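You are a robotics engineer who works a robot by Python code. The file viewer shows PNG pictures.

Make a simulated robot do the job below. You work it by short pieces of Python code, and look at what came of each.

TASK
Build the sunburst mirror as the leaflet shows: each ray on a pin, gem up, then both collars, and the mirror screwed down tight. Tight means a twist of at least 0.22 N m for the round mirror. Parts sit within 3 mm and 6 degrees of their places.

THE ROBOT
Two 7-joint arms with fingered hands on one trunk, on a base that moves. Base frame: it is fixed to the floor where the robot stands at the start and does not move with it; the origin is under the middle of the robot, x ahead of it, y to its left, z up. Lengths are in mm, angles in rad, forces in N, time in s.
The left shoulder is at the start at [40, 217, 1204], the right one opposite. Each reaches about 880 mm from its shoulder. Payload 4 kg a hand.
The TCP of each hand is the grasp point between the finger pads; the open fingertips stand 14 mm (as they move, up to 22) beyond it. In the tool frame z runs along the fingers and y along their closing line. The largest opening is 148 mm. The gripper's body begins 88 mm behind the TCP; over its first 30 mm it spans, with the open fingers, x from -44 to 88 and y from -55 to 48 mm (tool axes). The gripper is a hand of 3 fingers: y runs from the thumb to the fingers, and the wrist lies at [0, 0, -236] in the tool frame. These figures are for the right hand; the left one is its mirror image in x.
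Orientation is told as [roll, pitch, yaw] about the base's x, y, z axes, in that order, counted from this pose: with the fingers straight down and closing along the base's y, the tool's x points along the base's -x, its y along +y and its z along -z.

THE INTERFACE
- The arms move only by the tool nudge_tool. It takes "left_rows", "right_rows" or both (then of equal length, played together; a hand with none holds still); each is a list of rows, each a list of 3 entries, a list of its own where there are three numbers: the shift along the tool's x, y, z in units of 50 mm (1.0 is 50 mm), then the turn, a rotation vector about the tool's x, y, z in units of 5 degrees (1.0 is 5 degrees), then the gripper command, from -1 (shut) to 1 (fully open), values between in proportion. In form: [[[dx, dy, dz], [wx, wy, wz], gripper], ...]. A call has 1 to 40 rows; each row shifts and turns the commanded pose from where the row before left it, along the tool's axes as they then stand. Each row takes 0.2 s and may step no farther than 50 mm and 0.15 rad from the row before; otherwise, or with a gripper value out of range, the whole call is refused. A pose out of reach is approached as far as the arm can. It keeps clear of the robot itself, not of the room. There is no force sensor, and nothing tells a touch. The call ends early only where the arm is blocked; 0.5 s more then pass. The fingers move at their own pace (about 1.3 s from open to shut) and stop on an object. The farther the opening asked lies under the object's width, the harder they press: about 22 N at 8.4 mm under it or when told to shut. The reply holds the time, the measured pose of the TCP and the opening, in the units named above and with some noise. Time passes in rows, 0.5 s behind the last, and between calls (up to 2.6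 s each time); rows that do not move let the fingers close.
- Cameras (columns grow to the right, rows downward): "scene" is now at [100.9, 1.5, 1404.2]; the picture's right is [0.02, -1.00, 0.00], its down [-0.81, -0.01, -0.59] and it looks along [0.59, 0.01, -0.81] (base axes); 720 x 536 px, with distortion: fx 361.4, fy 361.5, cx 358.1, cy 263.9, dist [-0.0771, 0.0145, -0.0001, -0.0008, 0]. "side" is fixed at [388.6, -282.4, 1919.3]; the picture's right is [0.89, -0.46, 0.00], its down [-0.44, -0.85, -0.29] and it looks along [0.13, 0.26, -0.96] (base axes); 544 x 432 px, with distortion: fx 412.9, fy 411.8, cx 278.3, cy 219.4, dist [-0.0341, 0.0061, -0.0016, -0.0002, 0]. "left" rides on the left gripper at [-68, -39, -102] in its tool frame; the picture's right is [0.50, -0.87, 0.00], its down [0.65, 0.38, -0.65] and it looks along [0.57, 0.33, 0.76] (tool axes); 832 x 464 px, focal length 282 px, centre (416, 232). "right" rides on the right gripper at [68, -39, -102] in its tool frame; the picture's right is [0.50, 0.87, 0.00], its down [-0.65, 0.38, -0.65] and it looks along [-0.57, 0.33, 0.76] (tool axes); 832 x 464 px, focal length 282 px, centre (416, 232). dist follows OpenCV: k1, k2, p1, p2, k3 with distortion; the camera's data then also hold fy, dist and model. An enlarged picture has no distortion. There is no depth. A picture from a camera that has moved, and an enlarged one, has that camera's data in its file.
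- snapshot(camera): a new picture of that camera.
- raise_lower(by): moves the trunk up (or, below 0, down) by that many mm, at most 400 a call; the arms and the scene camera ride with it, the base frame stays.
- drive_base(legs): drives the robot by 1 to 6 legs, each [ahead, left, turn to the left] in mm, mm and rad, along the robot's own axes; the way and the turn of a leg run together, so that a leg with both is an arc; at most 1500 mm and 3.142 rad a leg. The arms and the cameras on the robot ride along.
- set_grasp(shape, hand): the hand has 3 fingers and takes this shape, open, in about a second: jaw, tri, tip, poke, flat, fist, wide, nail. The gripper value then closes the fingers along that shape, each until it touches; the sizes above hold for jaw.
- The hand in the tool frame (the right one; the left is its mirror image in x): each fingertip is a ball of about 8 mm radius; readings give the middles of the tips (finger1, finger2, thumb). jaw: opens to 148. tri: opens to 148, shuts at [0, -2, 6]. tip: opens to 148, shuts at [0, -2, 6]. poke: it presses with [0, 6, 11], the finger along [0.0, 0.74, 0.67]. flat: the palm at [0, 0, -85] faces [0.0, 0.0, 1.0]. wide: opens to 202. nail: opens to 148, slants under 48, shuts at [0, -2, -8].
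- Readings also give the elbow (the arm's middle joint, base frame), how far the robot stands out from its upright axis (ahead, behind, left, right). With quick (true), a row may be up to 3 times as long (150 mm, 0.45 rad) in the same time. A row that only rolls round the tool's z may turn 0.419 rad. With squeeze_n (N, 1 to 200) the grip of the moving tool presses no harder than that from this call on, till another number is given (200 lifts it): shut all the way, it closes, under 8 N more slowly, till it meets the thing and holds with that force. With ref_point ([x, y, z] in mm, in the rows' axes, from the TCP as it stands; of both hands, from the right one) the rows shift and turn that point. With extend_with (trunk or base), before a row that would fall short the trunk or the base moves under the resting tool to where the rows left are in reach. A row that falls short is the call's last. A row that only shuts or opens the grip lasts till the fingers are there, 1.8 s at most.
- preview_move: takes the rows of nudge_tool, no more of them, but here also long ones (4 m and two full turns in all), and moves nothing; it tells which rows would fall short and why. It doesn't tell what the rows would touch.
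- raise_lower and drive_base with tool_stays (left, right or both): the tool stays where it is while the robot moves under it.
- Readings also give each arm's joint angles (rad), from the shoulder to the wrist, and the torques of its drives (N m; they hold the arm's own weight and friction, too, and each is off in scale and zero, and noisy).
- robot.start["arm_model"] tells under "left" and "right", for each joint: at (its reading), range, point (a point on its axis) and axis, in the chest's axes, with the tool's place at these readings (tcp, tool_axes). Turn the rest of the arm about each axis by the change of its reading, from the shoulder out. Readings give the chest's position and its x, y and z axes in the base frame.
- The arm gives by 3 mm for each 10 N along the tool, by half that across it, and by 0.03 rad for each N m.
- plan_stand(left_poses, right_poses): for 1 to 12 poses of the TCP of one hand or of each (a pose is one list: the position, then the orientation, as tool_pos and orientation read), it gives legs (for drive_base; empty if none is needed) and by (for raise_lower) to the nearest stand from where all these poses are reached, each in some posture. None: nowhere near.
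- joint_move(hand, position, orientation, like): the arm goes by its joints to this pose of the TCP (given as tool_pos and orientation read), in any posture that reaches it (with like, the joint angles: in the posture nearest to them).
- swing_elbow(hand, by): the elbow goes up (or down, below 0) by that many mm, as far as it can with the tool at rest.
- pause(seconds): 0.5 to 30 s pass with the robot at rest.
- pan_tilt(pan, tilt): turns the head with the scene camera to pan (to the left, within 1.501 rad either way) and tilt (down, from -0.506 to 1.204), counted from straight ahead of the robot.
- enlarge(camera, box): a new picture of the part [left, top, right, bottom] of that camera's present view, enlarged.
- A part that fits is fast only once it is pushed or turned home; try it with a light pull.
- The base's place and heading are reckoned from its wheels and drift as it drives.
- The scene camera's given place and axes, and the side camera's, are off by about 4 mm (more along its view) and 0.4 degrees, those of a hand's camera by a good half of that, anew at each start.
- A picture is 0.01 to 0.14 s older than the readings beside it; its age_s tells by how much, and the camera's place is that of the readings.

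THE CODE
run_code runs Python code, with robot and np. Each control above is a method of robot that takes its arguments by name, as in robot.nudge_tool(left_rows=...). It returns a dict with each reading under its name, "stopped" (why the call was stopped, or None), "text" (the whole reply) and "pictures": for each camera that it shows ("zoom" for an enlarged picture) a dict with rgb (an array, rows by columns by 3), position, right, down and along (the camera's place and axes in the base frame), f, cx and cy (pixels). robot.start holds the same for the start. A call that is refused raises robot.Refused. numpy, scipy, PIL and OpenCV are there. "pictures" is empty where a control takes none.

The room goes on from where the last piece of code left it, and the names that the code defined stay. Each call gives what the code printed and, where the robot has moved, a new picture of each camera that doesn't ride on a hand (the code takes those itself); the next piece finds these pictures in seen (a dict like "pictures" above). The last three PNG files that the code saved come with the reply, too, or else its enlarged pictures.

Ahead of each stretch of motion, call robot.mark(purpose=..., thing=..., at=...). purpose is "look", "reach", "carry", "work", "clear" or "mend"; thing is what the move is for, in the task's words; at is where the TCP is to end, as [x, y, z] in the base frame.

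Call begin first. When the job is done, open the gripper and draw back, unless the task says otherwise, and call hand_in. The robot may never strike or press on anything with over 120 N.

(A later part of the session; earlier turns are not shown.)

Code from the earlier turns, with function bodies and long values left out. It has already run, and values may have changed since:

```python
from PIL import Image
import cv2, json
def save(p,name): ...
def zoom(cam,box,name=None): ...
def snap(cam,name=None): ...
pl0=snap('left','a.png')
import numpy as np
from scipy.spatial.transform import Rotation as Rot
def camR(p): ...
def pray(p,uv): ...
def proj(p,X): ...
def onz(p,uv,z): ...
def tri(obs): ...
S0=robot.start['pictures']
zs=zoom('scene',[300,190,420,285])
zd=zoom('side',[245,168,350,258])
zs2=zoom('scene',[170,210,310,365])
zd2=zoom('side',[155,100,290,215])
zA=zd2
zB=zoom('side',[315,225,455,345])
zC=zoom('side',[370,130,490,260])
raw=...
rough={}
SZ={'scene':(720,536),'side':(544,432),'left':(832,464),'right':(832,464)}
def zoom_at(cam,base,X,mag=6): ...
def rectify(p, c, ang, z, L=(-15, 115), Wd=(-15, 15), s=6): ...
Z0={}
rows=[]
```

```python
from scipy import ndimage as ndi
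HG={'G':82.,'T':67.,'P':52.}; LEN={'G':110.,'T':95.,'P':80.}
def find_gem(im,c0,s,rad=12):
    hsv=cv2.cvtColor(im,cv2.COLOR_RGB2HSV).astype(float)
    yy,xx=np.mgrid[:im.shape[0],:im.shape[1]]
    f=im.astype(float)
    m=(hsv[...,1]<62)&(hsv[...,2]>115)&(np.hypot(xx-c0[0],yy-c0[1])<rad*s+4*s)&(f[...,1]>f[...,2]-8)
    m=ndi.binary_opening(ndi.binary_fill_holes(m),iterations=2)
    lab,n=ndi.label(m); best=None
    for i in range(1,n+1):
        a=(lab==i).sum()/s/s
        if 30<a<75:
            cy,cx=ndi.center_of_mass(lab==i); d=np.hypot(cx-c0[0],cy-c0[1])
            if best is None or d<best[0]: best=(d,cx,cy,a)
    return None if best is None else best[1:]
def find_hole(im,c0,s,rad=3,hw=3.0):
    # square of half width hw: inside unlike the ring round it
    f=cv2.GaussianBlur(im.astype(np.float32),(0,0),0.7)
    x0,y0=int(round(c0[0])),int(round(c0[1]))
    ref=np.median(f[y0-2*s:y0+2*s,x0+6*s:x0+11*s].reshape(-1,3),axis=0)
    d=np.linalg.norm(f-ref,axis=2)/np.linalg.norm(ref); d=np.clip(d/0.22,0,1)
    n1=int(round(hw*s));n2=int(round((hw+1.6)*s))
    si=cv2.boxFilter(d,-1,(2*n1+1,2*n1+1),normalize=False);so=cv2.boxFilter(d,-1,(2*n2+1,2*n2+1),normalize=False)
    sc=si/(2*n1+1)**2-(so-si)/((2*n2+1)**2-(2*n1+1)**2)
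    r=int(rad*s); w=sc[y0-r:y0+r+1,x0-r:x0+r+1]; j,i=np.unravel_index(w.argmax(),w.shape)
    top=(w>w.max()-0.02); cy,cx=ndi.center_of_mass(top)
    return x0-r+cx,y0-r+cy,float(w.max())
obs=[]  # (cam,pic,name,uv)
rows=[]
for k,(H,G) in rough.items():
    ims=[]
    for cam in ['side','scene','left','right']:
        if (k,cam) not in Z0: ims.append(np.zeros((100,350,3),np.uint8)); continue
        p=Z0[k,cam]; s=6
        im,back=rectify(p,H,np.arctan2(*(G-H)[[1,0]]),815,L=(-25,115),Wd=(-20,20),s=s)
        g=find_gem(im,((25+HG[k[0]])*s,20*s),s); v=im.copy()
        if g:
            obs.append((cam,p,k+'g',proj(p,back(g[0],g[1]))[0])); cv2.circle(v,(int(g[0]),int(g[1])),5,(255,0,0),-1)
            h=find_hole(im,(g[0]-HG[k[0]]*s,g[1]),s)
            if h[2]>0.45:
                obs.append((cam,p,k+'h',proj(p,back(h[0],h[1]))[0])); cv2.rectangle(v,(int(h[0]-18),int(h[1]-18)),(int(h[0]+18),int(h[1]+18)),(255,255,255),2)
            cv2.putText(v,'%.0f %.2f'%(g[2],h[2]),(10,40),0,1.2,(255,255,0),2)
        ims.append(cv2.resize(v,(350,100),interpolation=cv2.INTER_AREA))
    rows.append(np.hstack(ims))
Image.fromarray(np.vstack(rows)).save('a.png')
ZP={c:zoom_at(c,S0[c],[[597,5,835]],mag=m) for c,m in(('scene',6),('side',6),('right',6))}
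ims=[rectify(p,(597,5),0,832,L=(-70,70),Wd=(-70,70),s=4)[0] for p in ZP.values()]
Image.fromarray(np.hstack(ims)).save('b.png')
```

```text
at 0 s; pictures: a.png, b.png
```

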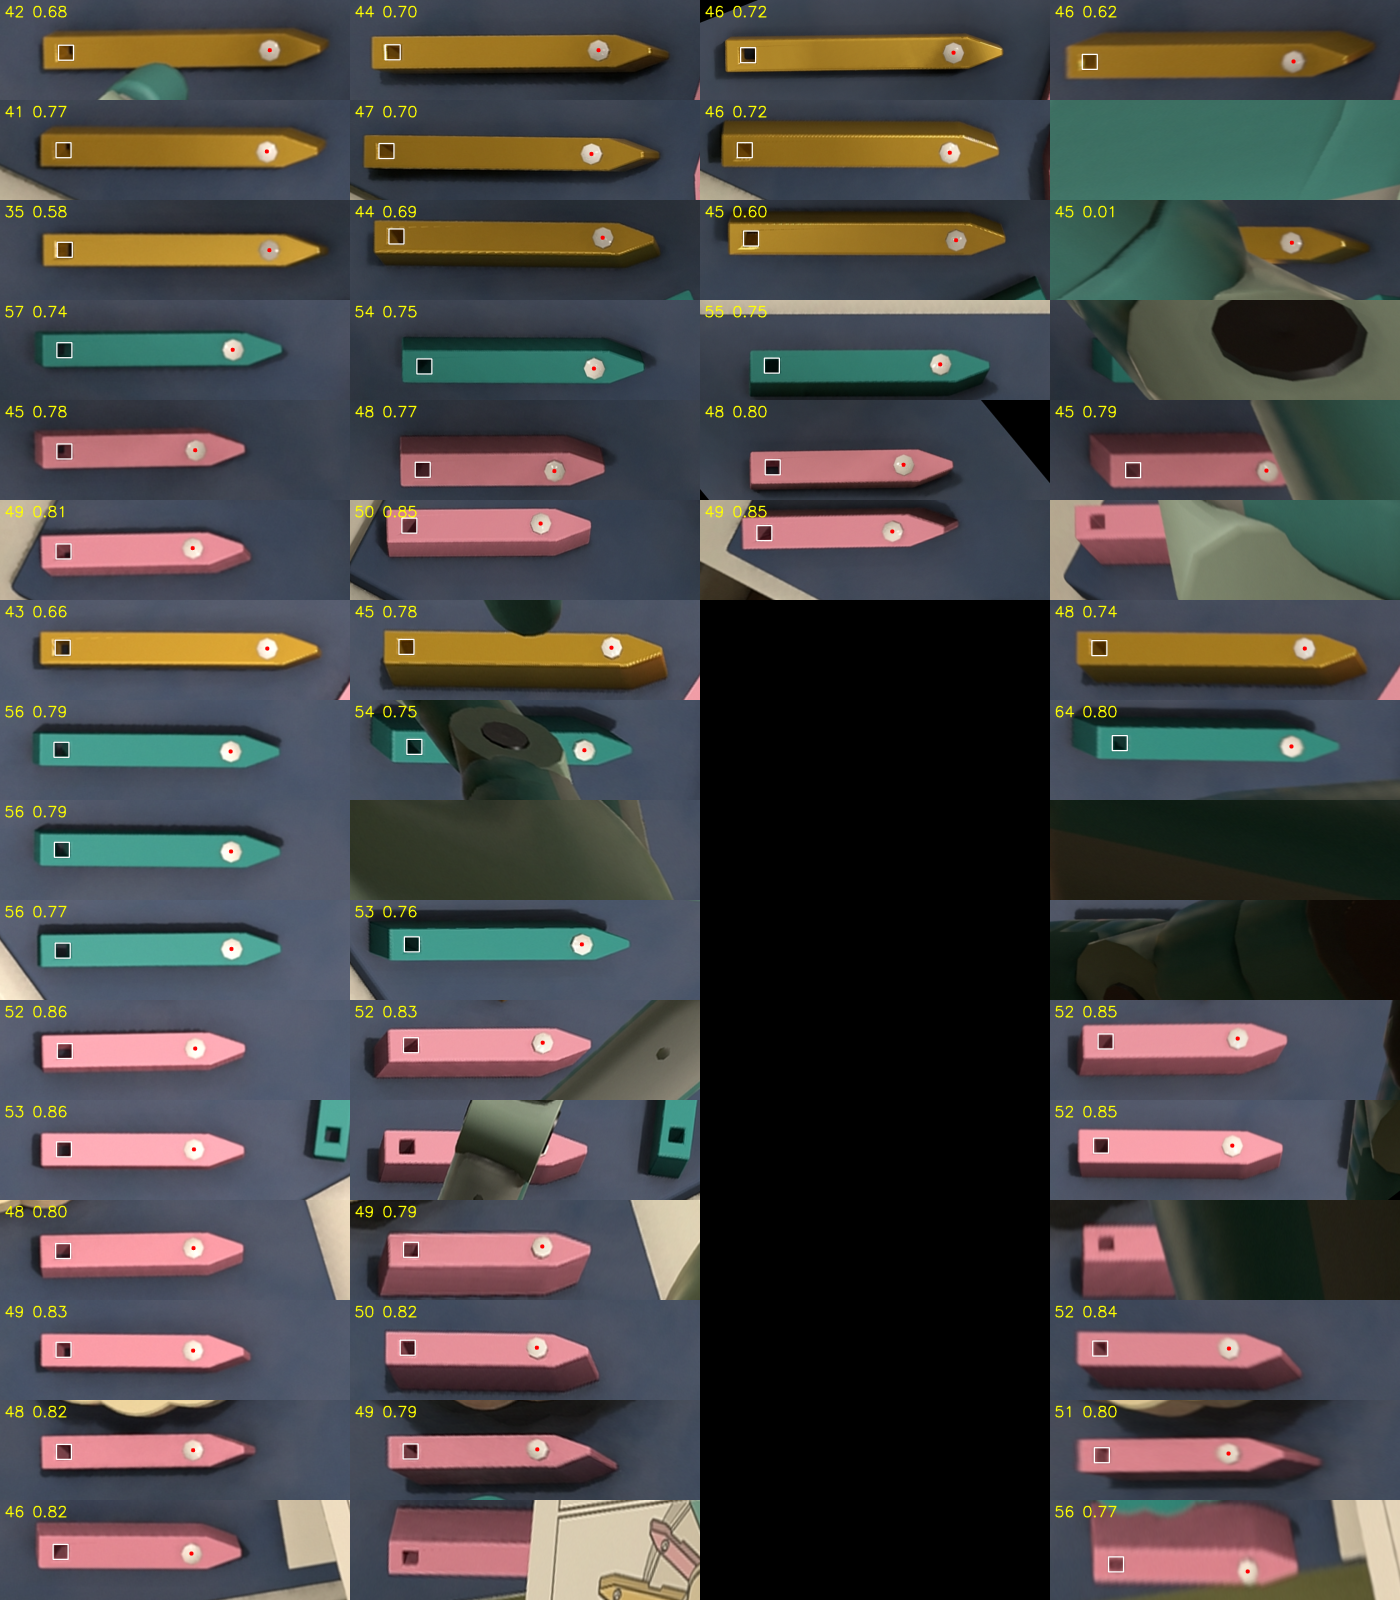

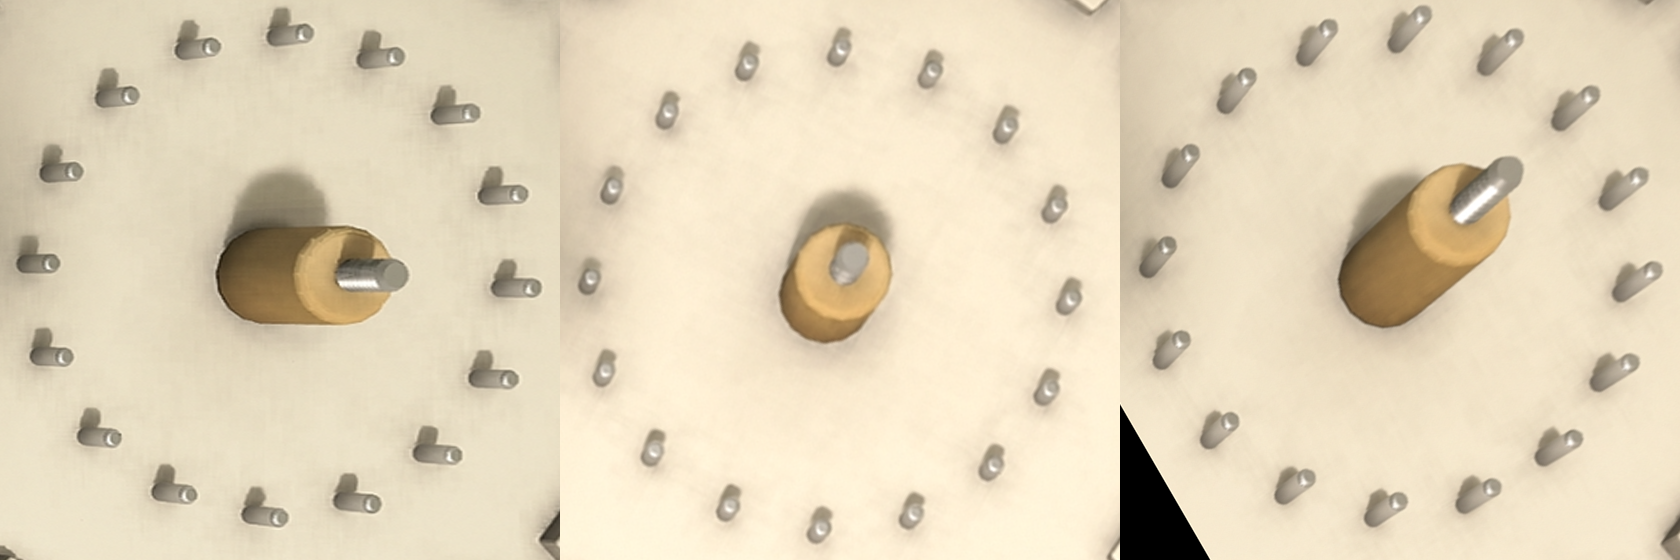

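```python
from scipy.optimize import least_squares
pp={'scene':[(305,34),(396,57),(471,113),(519,194),(532,288),(510,379),(454,455),(373,503),(280,517),(188,494),(113,439),(65,357),(51,264),(74,172),(130,96),(212,47),(393,274)],
'side':[(x-560,y) for x,y in [(842,46),(933,68),(1008,123),(1057,203),(1071,296),(1049,386),(993,462),(913,510),(821,524),(731,502),(655,446),(606,366),(591,275),(613,183),(669,107),(749,60),(852,257)]],
'right':[(x-1120,y) for x,y in [(1422,14),(1514,38),(1590,95),(1639,176),(1653,270),(1630,362),(1573,438),(1492,487),(1398,501),(1306,478),(1230,421),(1181,340),(1167,245),(1190,153),(1247,77),(1329,27),(1508,171)]]}
obsP=[]
for c,L in pp.items():
    _,back=rectify(ZP[c],(597,5),0,832,L=(-70,70),Wd=(-70,70),s=4)
    for i,(x,y) in enumerate(L):
        obsP.append((c,ZP[c],'stud' if i==16 else 'pin%d'%((4-i)%16),proj(ZP[c],back(x,y))[0]))
def corr(p,d):
    # d: shift (camera axes, mm), rotation (camera axes, mrad)
    R=camR(p); q=dict(p)
    q['position']=np.array(p['position'])+R.T@d[:3]
    R2=Rot.from_rotvec(np.array(d[3:])/1000).as_matrix().T@R
    q['right'],q['down'],q['along']=R2
    return q
cams=['scene','side','left','right']; names=list(rough)
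def unpack(x):
    C={c:x[6*i:6*i+6] for i,c in enumerate(cams)}; o=24
    zt,dg,cx,cy,ph,zp,rp,zs_,dl=x[o:o+9]; o+=9
    P={'stud':np.array([cx,cy,zs_])}
    for i in range(16): a=ph+i*np.pi/8; P['pin%d'%i]=np.array([cx+rp*np.cos(a),cy+rp*np.sin(a),zp])
    for i,k in enumerate(names):
        X,Y,a=x[o+3*i:o+3*i+3]; L=HG[k[0]]+dl
        P[k+'h']=np.array([X,Y,zt]);P[k+'g']=np.array([X+L*np.cos(a),Y+L*np.sin(a),zt+dg])
    return C,P
x0=np.r_[np.zeros(24),815,1,597,5,-0.05,835,60,865,0,np.concatenate([[H[0],H[1],np.arctan2(*(G-H)[[1,0]])] for H,G in rough.values()])]
pri={'scene':[4,4,6,7,7,7],'side':[4,4,6,7,7,7],'left':[2.2,2.2,3,4.5,4.5,4.5],'right':[2.2,2.2,3,4.5,4.5,4.5]}
def res(x):
    C,P=unpack(x); r=[]
    for c,p,n,uv in obs+obsP:
        q=corr(p,C[c]); d=np.linalg.norm(P[n]-q['position'])
        r+=list((proj(q,P[n])[0]-uv)*d/p['f']/0.25)
    for c in cams: r+=list(C[c]/pri[c])
    return np.array(r)
sol=least_squares(res,x0,loss='soft_l1',f_scale=2)
C0,P0=unpack(sol.x); r=res(sol.x)
print('rms',np.sqrt(np.mean(r[:-24]**2))*0.25,np.abs(r[:-24]).max()*.25)
for c in cams: print(c,C0[c])
print(sol.x[24:33], np.degrees(sol.x[28]))
cov=np.linalg.inv(sol.jac.T@sol.jac); print(np.sqrt(np.diag(cov))[24:33])
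for i,k in enumerate(names): print(k,P0[k+'h'],round(np.degrees(sol.x[33+3*i+2]),1))
```

```text
rms 0.11042282144091277 0.4272801928022069
scene [-2.73  3.17  2.44  4.83  1.72 -4.98]
side [ 3.26  0.51  0.3   5.72 -2.61  4.03]
left [ 0.49  1.46 -1.32 -2.51 -1.97  2.22]
right [-0.37 -0.05  1.34 -1.38 -0.15 -2.91]
[817.04   0.87 597.32   7.94  -0.05 835.51  59.98 862.75   0.08] -2.6860862802812315
[2.14 0.09 1.67 1.59 0.   2.11 0.2  2.08 0.21]
G1 [630.72 269.48 817.04] -140.8
G2 [477.14 358.53 817.04] -134.5
G3 [446.29 250.3  817.04] -93.9
T1 [409.59 141.77 817.04] 110.9
P1 [527.41 186.92 817.04] 111.0
P2 [337.8  309.42 817.04] -40.5
G4 [ 730.52 -152.94  817.04] -126.1
T2 [ 761.86 -256.24  817.04] 15.6
T3 [ 768.35 -325.02  817.04] 26.3
T4 [ 572.78 -321.16  817.04] -14.7
P3 [ 631.57 -202.41  817.04] -69.1
P4 [ 581.41 -213.75  817.04] -97.8
P5 [ 899.82 -205.85  817.04] -85.1
P6 [ 843.57 -116.72  817.04] -128.3
P7 [985.06 -80.81 817.04] -157.0
P8 [1010.76  -15.21  817.04] 101.2
at 0 s; pictures: none, as the robot has not moved
```

```python
def cz(cam,X,mag=6): return corr(zoom_at(cam,S0[cam],X,mag),C0[cam])
def vsec(p,c,ang,L,Z,s=10,off=0):
    # picture of the upright plane through c along ang
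    a=np.arange(L[0],L[1],1/s);b=np.arange(Z[1],Z[0],-1/s);A,B=np.meshgrid(a,b)
    X=np.c_[(c[0]+A*np.cos(ang)-off*np.sin(ang)).ravel(),(c[1]+A*np.sin(ang)+off*np.cos(ang)).ravel(),B.ravel()]
    uv=proj(p,X).astype(np.float32)
    im=cv2.remap(p['rgb'],uv[:,0].reshape(A.shape),uv[:,1].reshape(A.shape),cv2.INTER_CUBIC)
    for z in range(int(np.ceil(Z[0]/5)*5),int(Z[1])+1,5):
        y=int(round((Z[1]-z)*s)); cv2.line(im,(0,y),(25,y),(255,0,0),1); cv2.putText(im,str(z),(28,y+4),0,0.4,(255,0,0),1)
    return im
ps=cz('scene',[[597,8,835]]); ps2=cz('scene',[[520,8,825]])
a=vsec(ps,(597.3,7.9),np.pi/2,(-25,25),(810,870))
b=vsec(ps,(597.3-12,7.9),np.pi/2,(-25,25),(810,870))
c=vsec(ps2,(597.3-62,7.9),np.pi/2,(-25,25),(800,860))
Image.fromarray(np.hstack([a,b,c])).save('a.png')
pd_=cz('side',[[597,8,835]],4.5); ps3=cz('scene',[[597,8,825]],5.5)
def grid(im,L,Wd,s,step=10):
    im=im.copy()
    for a in range(int(np.ceil(L[0]/step))*step,int(L[1]),step):
        for b in range(int(np.ceil(Wd[0]/step))*step,int(Wd[1]),step):
            cv2.circle(im,(int(round((a-L[0])*s)),int(round((Wd[1]-b)*s))),2 if (a%50==0 and b%50==0) else 1,(255,0,0),-1)
    return im
ims=[grid(rectify(p,(597.3,7.9),np.radians(-2.69),831,L=(-120,120),Wd=(-120,120),s=3.5)[0],(-120,120),(-120,120),3.5) for p in (pd_,ps3)]
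Image.fromarray(np.hstack(ims)).save('b.png')
pT=cz('scene',[[447,200,815]])
H=P0['G3h']; a=vsec(pT,H,np.radians(-93.9),(-15,60),(800,830),s=12,off=-6.5)
H=P0['T1h']; b=vsec(pT,H,np.radians(110.9),(-15,60),(800,830),s=12,off=6.5)
c=grid(rectify(cz('left',[P0['G1h'],P0['G1g']],4.5),P0['G1h'],np.radians(-140.8),817.04,L=(-15,60),Wd=(-12,12),s=12)[0],(-15,60),(-12,12),12,5)
Image.fromarray(np.vstack([a,b,c])).save('c.png')
```

```text
at 0 s; pictures: a.png, b.png, c.png
```

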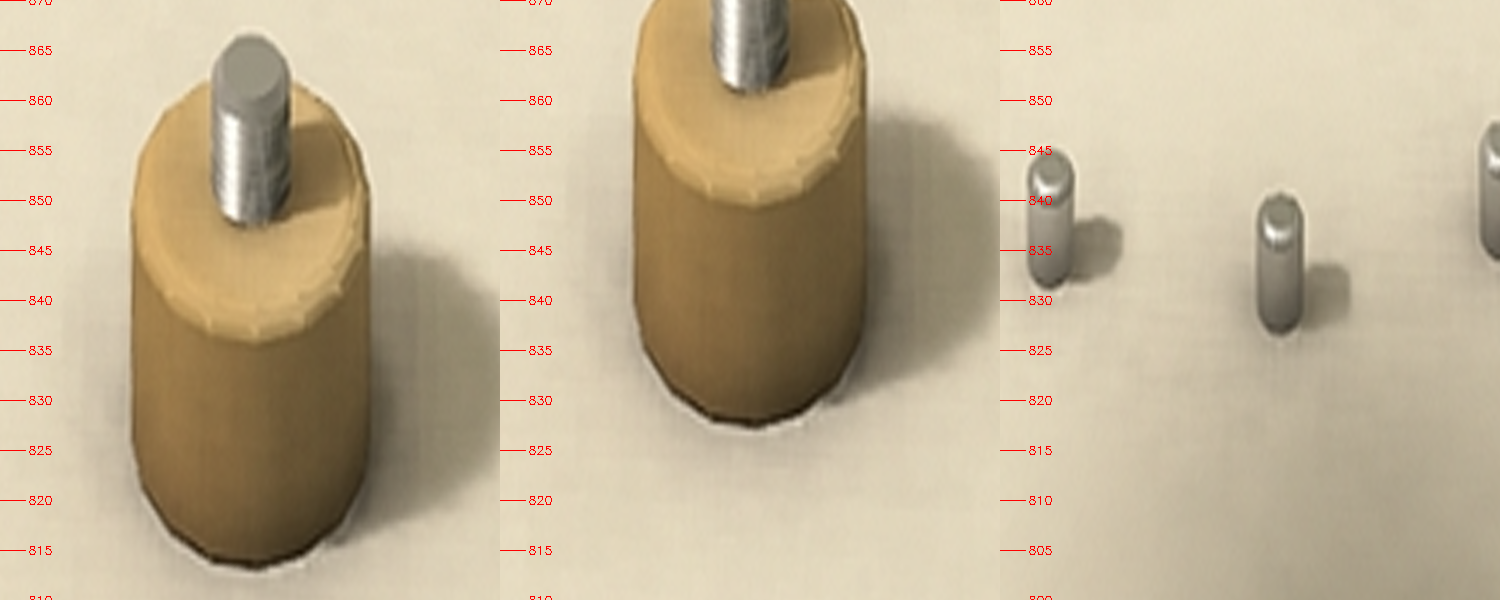

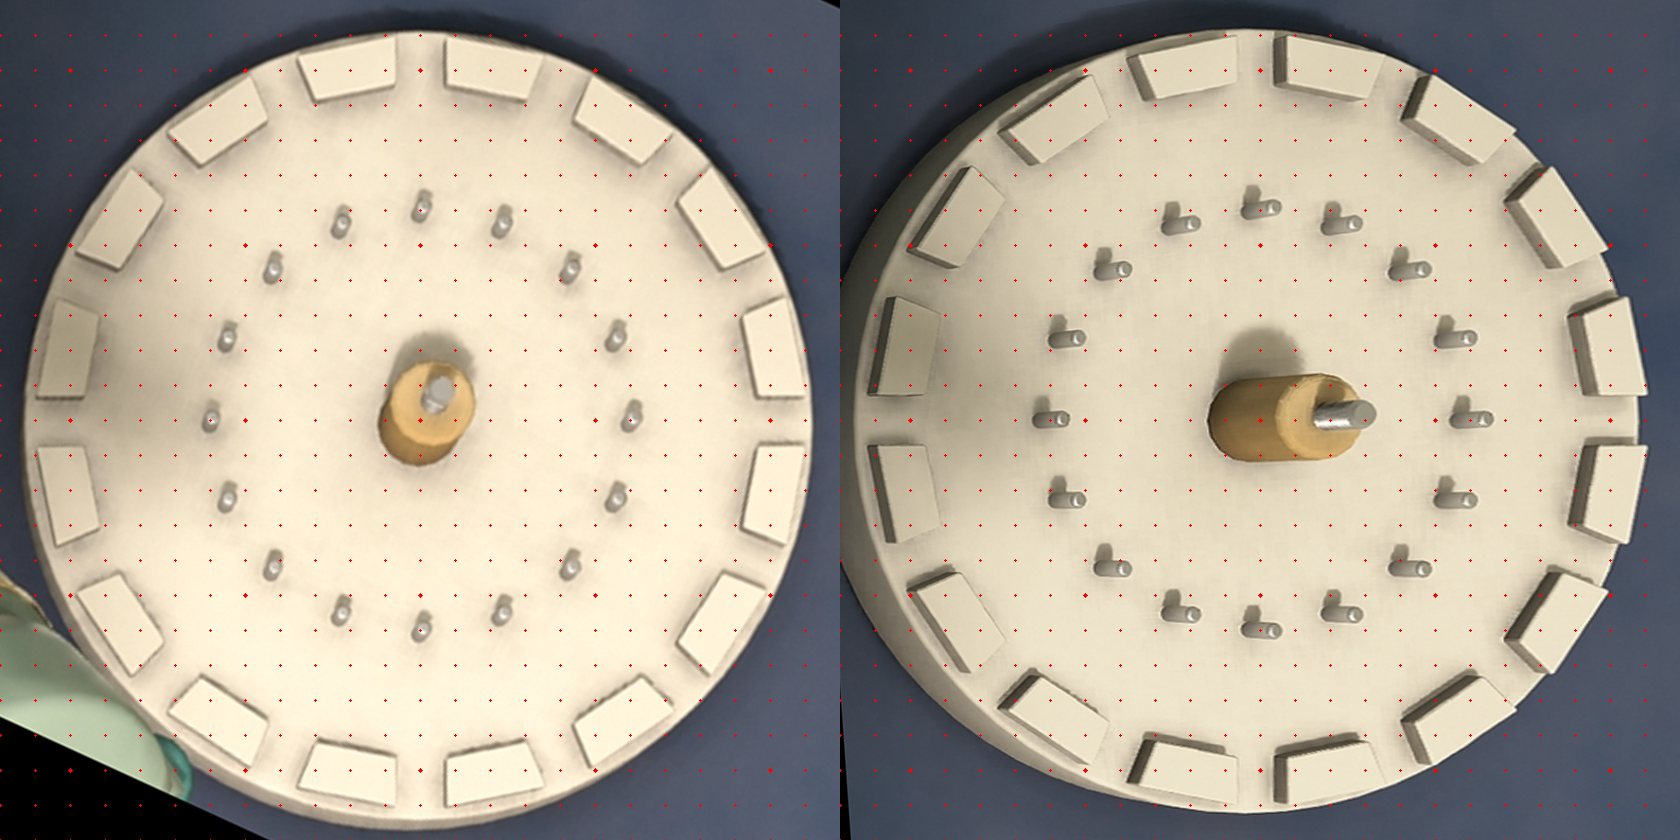

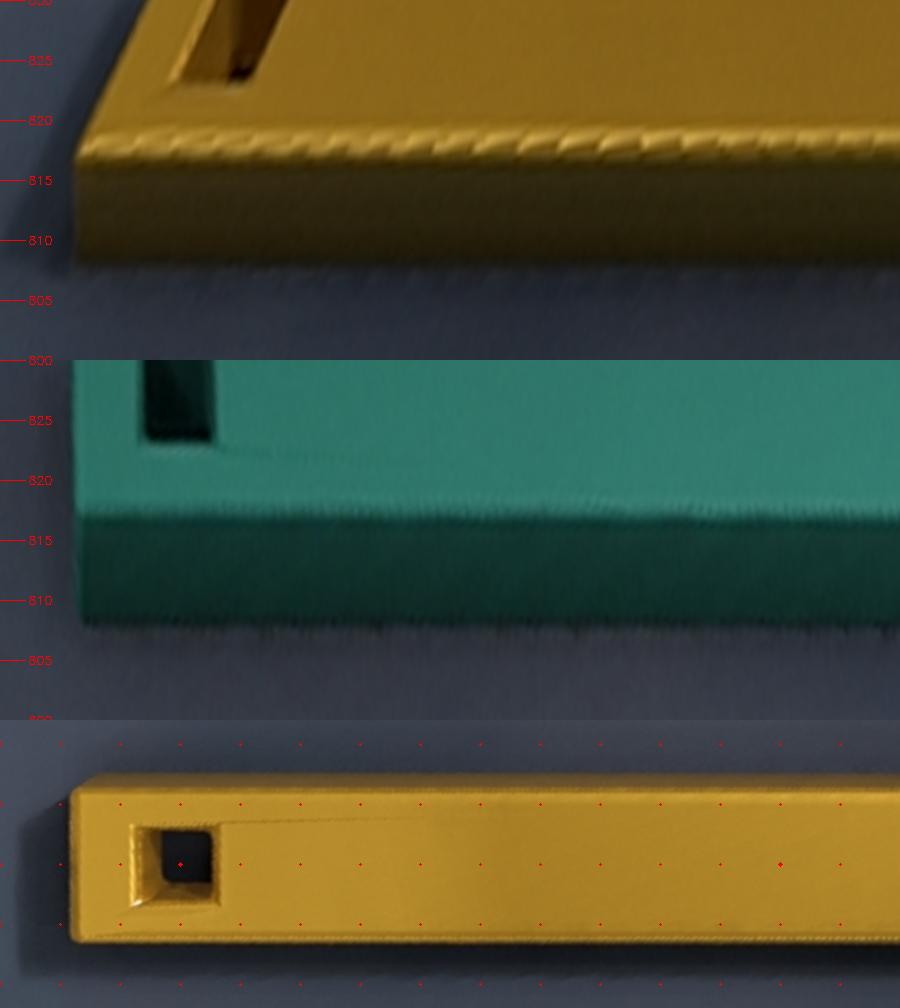

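```python
def ori2R(o): return Rot.from_euler('xyz',o).as_matrix()@np.diag([-1.,1,-1])
st=robot.start
ims=[]
for h,cam in (('left','scene'),('right','scene')):
    R=ori2R(st[h+'_orientation']);T=np.array(st[h+'_tool_pos'])
    for t in st[h+'_fingertips']:
        X=T+R@np.array(t); p=cz(cam,[X+[0,0,15]]); d=X-p['position']
        ang=np.arctan2(d[1],d[0])-np.pi/2
        # virtual view square to the line of sight
        e3=d/np.linalg.norm(d);e1=np.array([np.cos(ang),np.sin(ang),0]);e2=np.cross(e3,e1)
        A,B=np.meshgrid(np.arange(-35,35,1/7),np.arange(-50,20,1/7))
        uv=proj(p,X+A.reshape(-1,1)*e1+B.reshape(-1,1)*e2).astype(np.float32)
        im=cv2.remap(p['rgb'],uv[:,0].reshape(A.shape),uv[:,1].reshape(A.shape),cv2.INTER_CUBIC)
        cv2.circle(im,(245,350),56,(255,0,0),1); ims.append(im)
Image.fromarray(np.vstack([np.hstack(ims[:3]),np.hstack(ims[3:])])).save('a.png')
zoom('scene',[350,105,470,170],'b.png')
zoom('right',[250,290,410,375],'c.png')
```

```text
at 0 s; pictures: a.png, b.png, c.png
```

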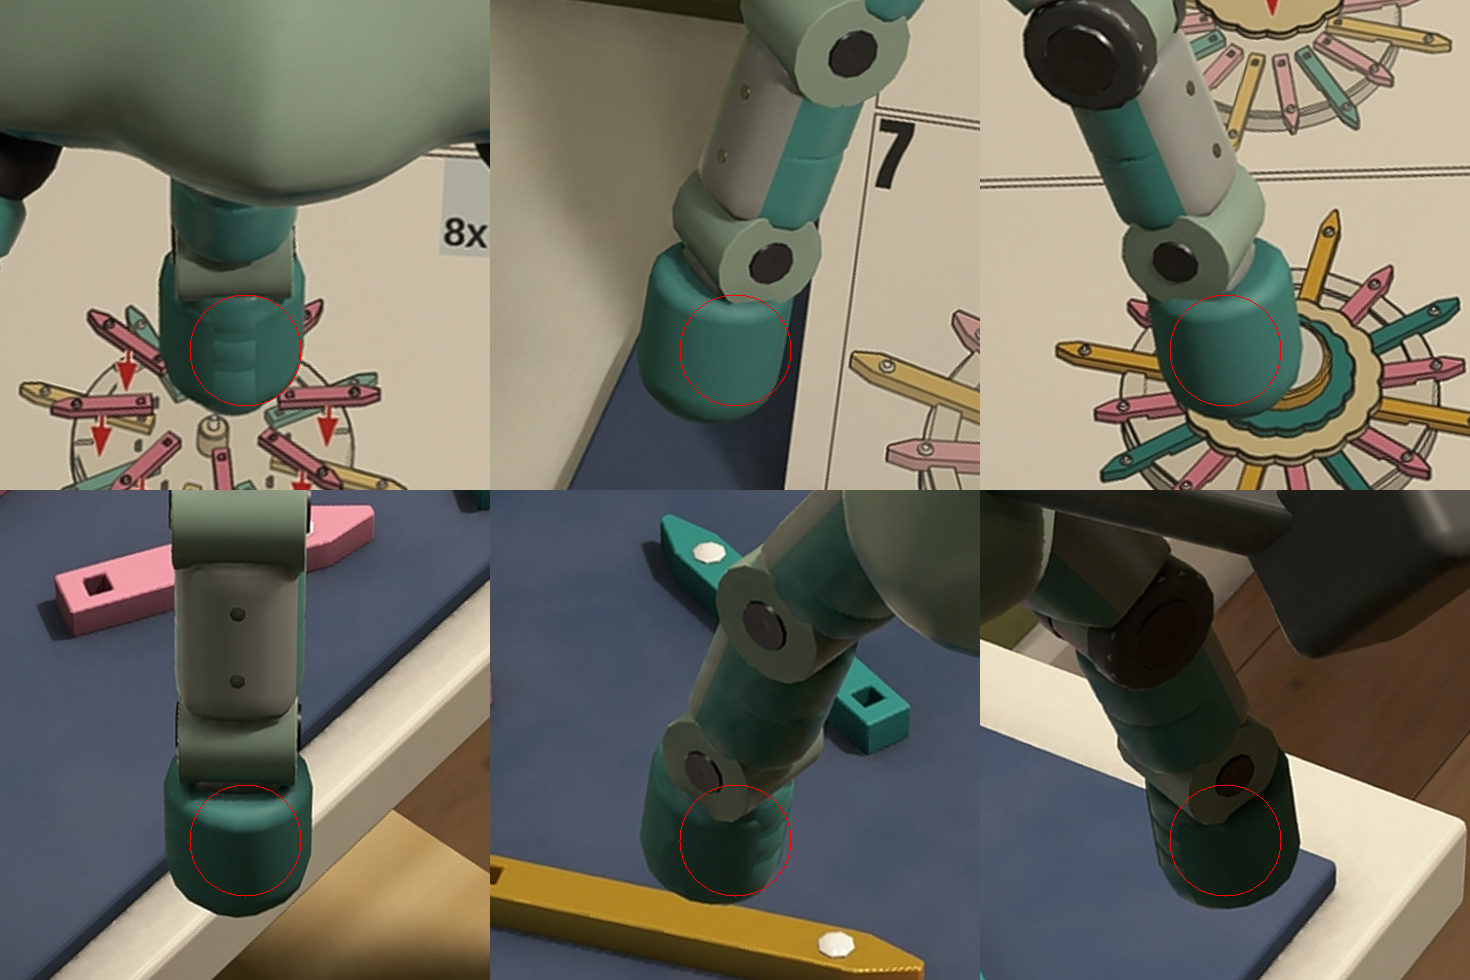

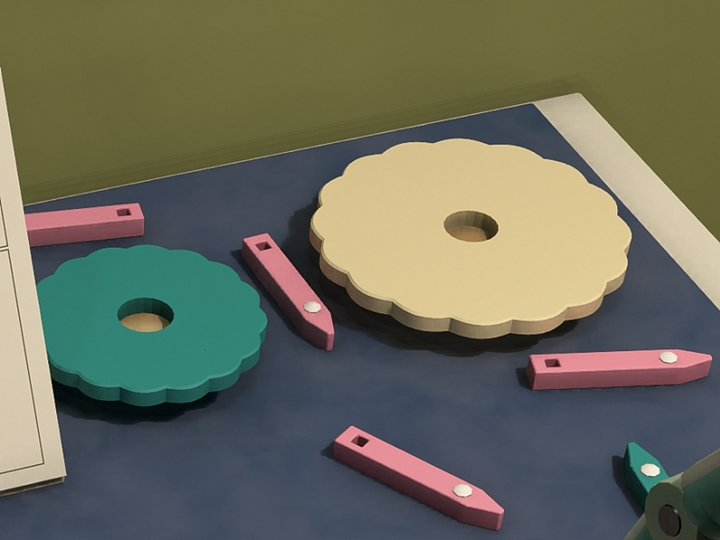

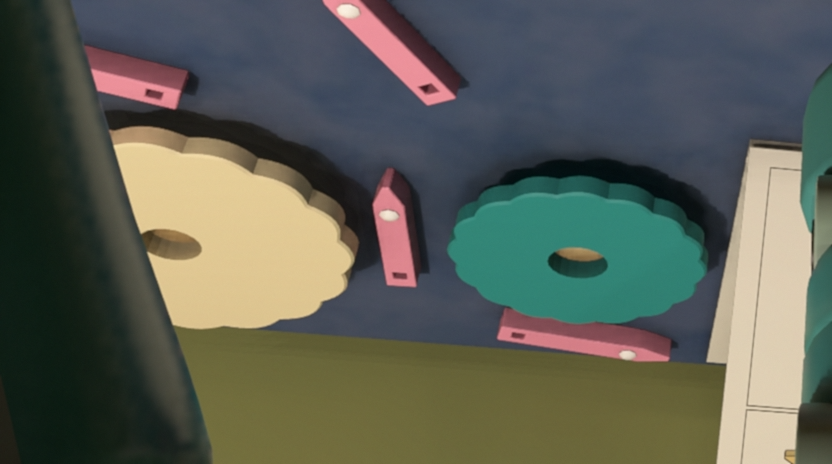

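```python
def topview(p,x,y,z,s,step=50):
    # x up, y left
    xs=np.arange(x[1],x[0],-1/s);ys=np.arange(y[1],y[0],-1/s);Y,X=np.meshgrid(ys,xs)
    uv=proj(p,np.c_[X.ravel(),Y.ravel(),np.full(X.size,z)]).astype(np.float32)
    im=cv2.remap(p['rgb'],uv[:,0].reshape(X.shape),uv[:,1].reshape(X.shape),cv2.INTER_CUBIC)
    if step:
      for a in range(int(np.ceil(x[0]/step))*step,int(x[1]),step):
        cv2.putText(im,str(a),(2,int((x[1]-a)*s)+4),0,0.4,(255,255,0),1)
        for b in range(int(np.ceil(y[0]/step))*step,int(y[1]),step):
            cv2.circle(im,(int(round((y[1]-b)*s)),int(round((x[1]-a)*s))),1,(255,0,0),-1)
      for b in range(int(np.ceil(y[0]/step))*step,int(y[1]),step): cv2.putText(im,str(b),(int((y[1]-b)*s)-12,12),0,0.4,(255,255,0),1)
    return im
pS=corr(zoom('side',[140,0,520,380]),C0['side'])
im=topview(pS,(200,1200),(-500,600),812,1.2)
Image.fromarray(im).save('a.png')
# collars
pc={c:cz(c,[[950,-100,825]],m) for c,m in (('side',3.6),('scene',6),('right',5))}
zB_=corr(zoom('scene',[350,105,470,170]),C0['scene']); zR=corr(zoom('right',[250,290,410,375]),C0['right']); zC_=corr(zC,C0['side'])
print('teal',tri([(zB_,(145.5,315)),(zR,(578,263)),(zC_,(170.5,147.5))]))
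print('cream',tri([(zB_,(471,226)),(zR,(171,244)),(zC_,(339.5,259))]))
zs2c=corr(zs2,C0['scene']); 
print('leaflet bottom corners',onz(corr(zoom('scene',[140,30,370,215]),C0['scene']),[(190,530),(665,420)],808))
zb=corr(zoom('scene',[140,30,370,215]),C0['scene']); za=corr(zoom('side',[255,0,435,180]),C0['side'])
print('top corners',tri([(zb,(34,121)),(za,(148,4))]),tri([(zb,(604,39)),(za,(467,229))]),tri([(zb,(665,419)),(za,(321,433))]))
ims=[topview(pc[c],(840,1080),(-270,50),828,3,10) for c in ('side','scene')]
Image.fromarray(np.hstack(ims)).save('b.png')
```

```text
teal (array([912.73, -24.61, 829.38]), [np.float64(0.3569292765100141), np.float64(0.3009797486454802), np.float64(0.1793256262621498)])
cream (array([ 984.5 , -175.84,  829.33]), [np.float64(0.3363086764605817), np.float64(0.42615191575222705), np.float64(0.16081247764743845)])
leaflet bottom corners [[675.41 403.87 808.  ]
 [826.78   9.06 808.  ]]
top corners (array([ 814.22,  456.21, 1071.74]), [np.float64(0.09621722755723307), np.float64(0.09621722755742981)]) (array([ 964.52,   62.64, 1071.59]), [np.float64(0.18709700147241184), np.float64(0.18709700147241018)]) (array([825.43,   9.95, 810.82]), [np.float64(0.9936568948166945), np.float64(0.9936568948169074)])
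at 0 s; pictures: a.png, b.png
```

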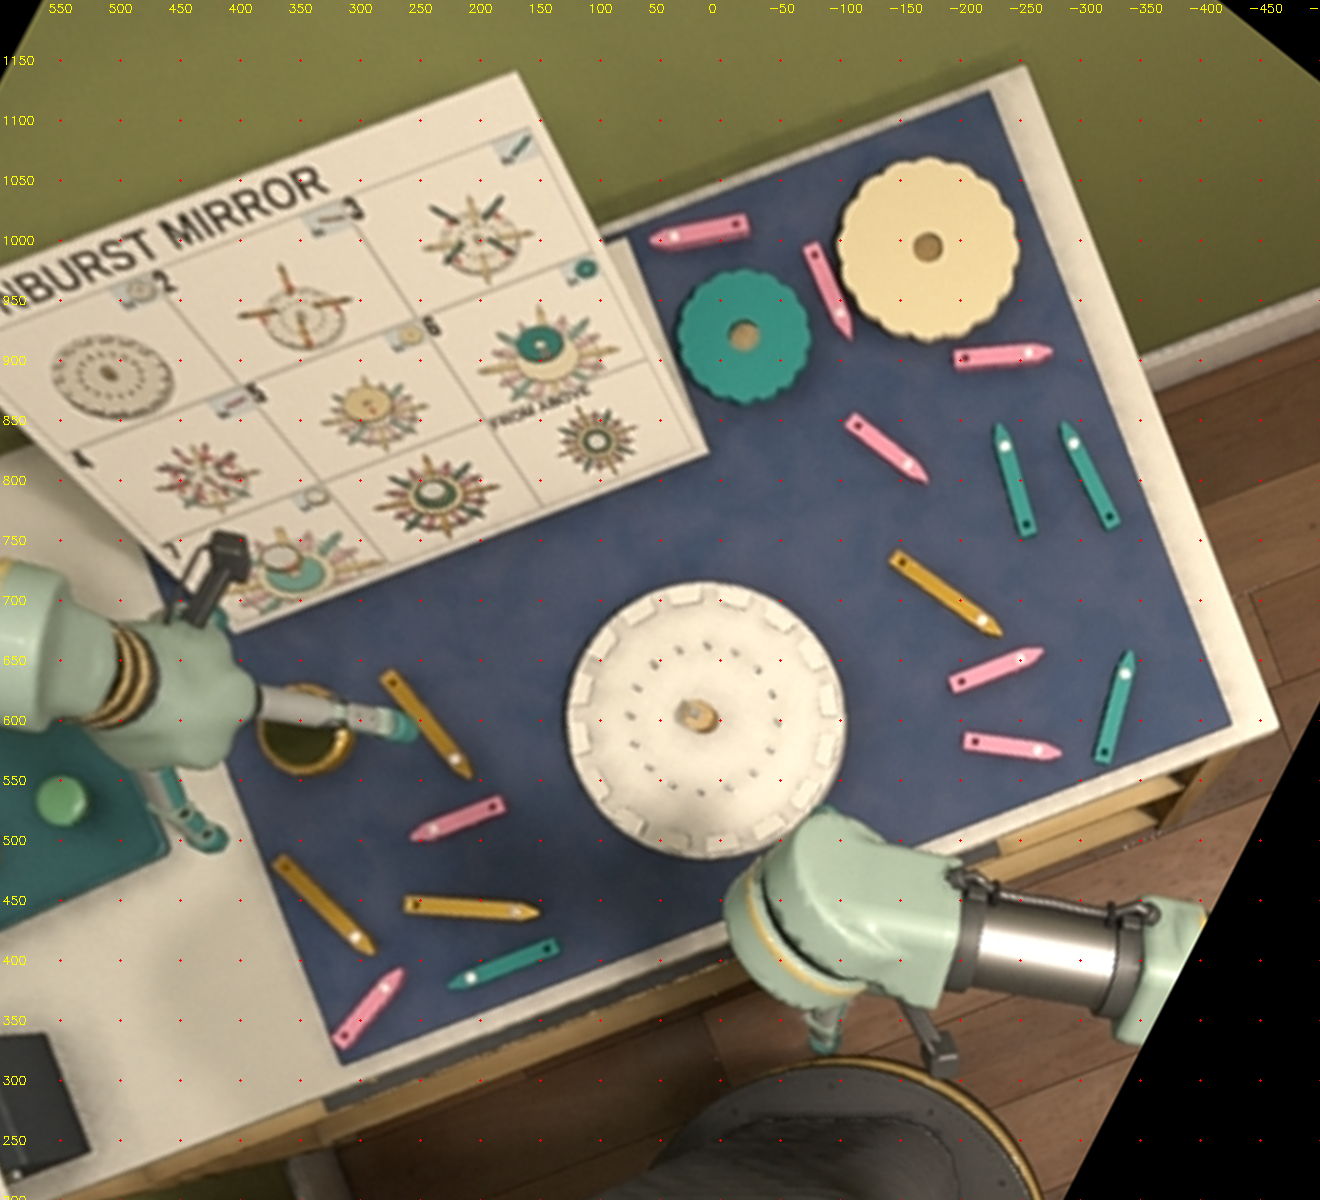

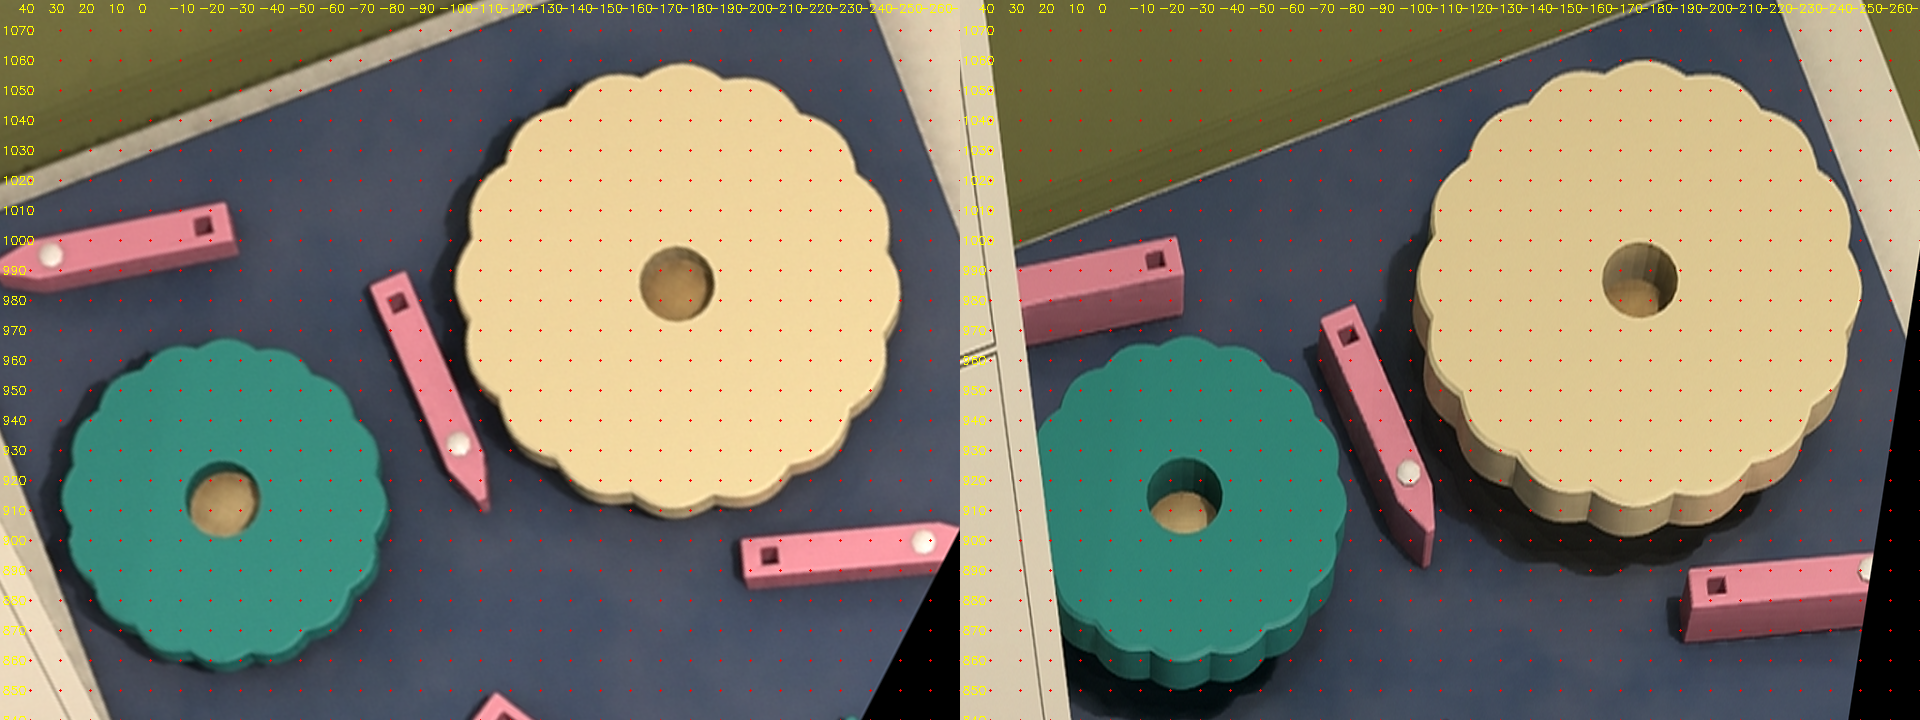

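```python
zoom('side',[0,170,330,432],'a.png')
zoom('scene',[300,200,720,515],'b.png')
zoom('side',[280,170,544,432],'c.png')
sd=corr(S0['side'],C0['side']); sc=corr(S0['scene'],C0['scene'])
print('table corners',onz(sd,[(510,207),(383,372)],805),onz(sc,[(576,250),(0,437)],805))
for z in (0,100,200,300): print(z,onz(sd,[(231,320),(222,355),(200,382),(160,397),(222,285),(200,265)],z).round(0).tolist())
AM=robot.start['arm_model']
def fk(h,q):
    m=AM[h]; R=np.eye(3); t=np.zeros(3); pts=[]; axs=[]
    for j in range(7):
        a=np.array(m['axis'][j]);p=np.array(m['point'][j])
        pts.append(R@p+t); axs.append(R@a)
        Rj=Rot.from_rotvec(a/np.linalg.norm(a)*(q[j]-m['at'][j])).as_matrix()
        t=R@(p-Rj@p)+t; R=R@Rj
    return R@np.array(m['tcp'])+t, R@np.array(m['tool_axes']).T, np.array(pts), np.array(axs)
for h in AM:
    P=np.array(AM[h]['point']); print(h,np.linalg.norm(np.diff(P,axis=0),axis=1),np.linalg.norm(P[3]-P[1]),np.linalg.norm(P[5]-P[3]))
    for q4 in (0.035,0.3,0.6):
        q=np.array(AM[h]['at']);q[3]=q4;_,_,p,_=fk(h,q);print(q4,np.linalg.norm(p[5]-p[1]))
```

```text
table corners [[1152.08 -251.84  805.  ]
 [ 594.2  -464.53  805.  ]] [[ 587.44 -463.14  805.  ]
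 [ 180.92  575.47  805.  ]]
0 [[245.0, -85.0, 0.0], [143.0, -205.0, 0.0], [9.0, -264.0, 0.0], [-171.0, -241.0, 0.0], [276.0, 78.0, 0.0], [223.0, 211.0, 0.0]]
100 [[252.0, -96.0, 100.0], [156.0, -209.0, 100.0], [29.0, -265.0, 100.0], [-142.0, -244.0, 100.0], [282.0, 59.0, 100.0], [232.0, 185.0, 100.0]]
200 [[260.0, -106.0, 200.0], [169.0, -213.0, 200.0], [49.0, -266.0, 200.0], [-113.0, -246.0, 200.0], [288.0, 40.0, 200.0], [241.0, 159.0, 200.0]]
300 [[267.0, -117.0, 300.0], [182.0, -217.0, 300.0], [69.0, -267.0, 300.0], [-83.0, -248.0, 300.0], [294.0, 21.0, 300.0], [250.0, 133.0, 300.0]]
left [ 70.1  109.5  257.43  93.9  188.85  54.9 ] 366.40054585112176 279.42671668972525
0.035 643.9260766120426
0.3 644.8669029827862
0.6 632.5464926243973
right [ 70.2  109.53 257.39  93.85 188.96  55.  ] 366.395128242721 279.49289794196915
0.035 643.9822933016881
0.3 644.9305959301702
0.6 632.6168562360241
at 0 s; pictures: a.png, b.png, c.png
```

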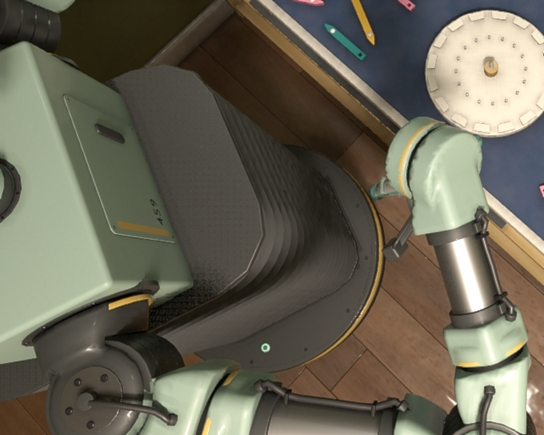

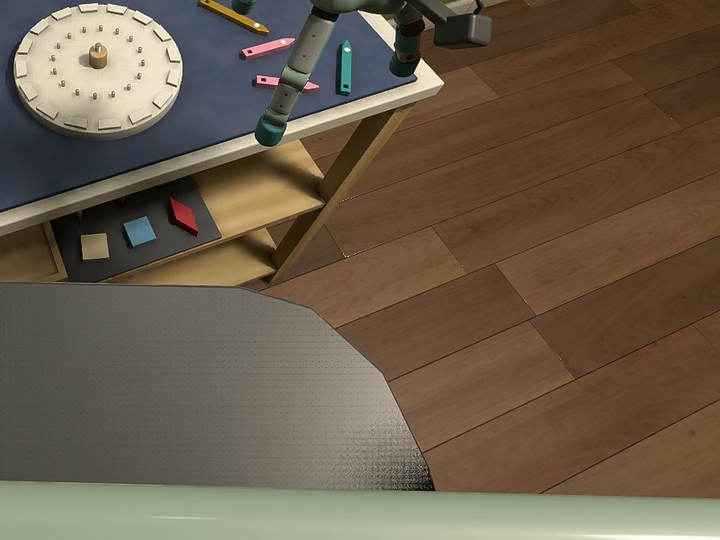

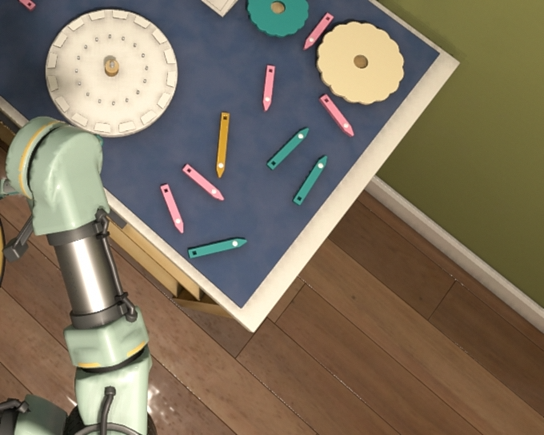

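```python
zw=corr(zoom('side',[400,230,544,380],'a.png'),C0['side'])
zl=corr(zoom('scene',[430,220,600,390],'b.png'),C0['scene'])
zm=corr(zoom('right',[100,0,560,200],'c.png'),C0['right'])
ze=corr(zoom('side',[280,170,544,432]),C0['side']); zf=corr(zoom('scene',[300,200,720,515]),C0['scene'])
cA=onz(ze,(252,333),805)[0]; cB=onz(ze,(459,64),805)[0]; print(cA,cB,np.degrees(np.arctan2(*(cB-cA)[[1,0]])))
th=np.radians(21.0); n_=np.array([np.cos(th),np.sin(th)]); u_=np.array([-np.sin(th),np.cos(th)]); O_=cA[:2]
def dw(X):
    X=np.atleast_2d(X); return np.c_[(X[:,:2]-O_)@n_,(X[:,:2]-O_)@u_]
print('back corner',dw(cB),'front left',dw(onz(sc,(0,437),805)),'robot',dw([5,1.6]))
for k in names: print(k,dw(P0[k+'h']),dw(P0[k+'g']))
print(dw([P0['stud'],[912.7,-24.6,0],[984.5,-175.8,0],[826.8,9,0],[964.5,62.6,0],[675,404,0]]))
```

```text
[ 593.81 -467.72  805.  ] [1147.65 -256.23  805.  ] 20.90016378584955
back corner [[592.85  -1.03]] front left [[ -11.62 1121.87]] robot [[-381.51  649.16]]
G1 [[298.65 675.01]] [[220.66 649.4 ]]
G2 [[187.19 813.19]] [[112.47 779.19]]
G3 [[119.59 723.2 ]] [[ 85.02 648.75]]
T1 [[ 46.44 635.03]] [[ 46.52 702.12]]
P1 [[172.61 634.96]] [[172.64 687.04]]
P2 [[ 39.5  817.27]] [[ 64.35 771.49]]
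G4 [[240.44 244.88]] [[171.51 200.31]]
T2 [[232.68 137.21]] [[299.47 130.93]]
T3 [[214.08  70.67]] [[280.89  76.81]]
T4 [[ 32.89 144.37]] [[ 87.37 105.22]]
P3 [[130.33 234.16]] [[130.28 182.07]]
P4 [[ 79.44 241.54]] [[ 54.31 195.92]]
P5 [[379.53 134.81]] [[365.06  84.78]]
P6 [[358.96 238.18]] [[314.16 211.61]]
P7 [[503.92 221.  ]] [[451.87 219.18]]
P8 [[551.42 273.04]] [[560.28 324.36]]
[[173.73 442.81]
 [456.51 299.41]
 [469.36 132.52]
 [388.36 361.56]
 [536.12 362.25]
 [388.19 784.73]]
at 0 s; pictures: a.png, b.png, c.png
```

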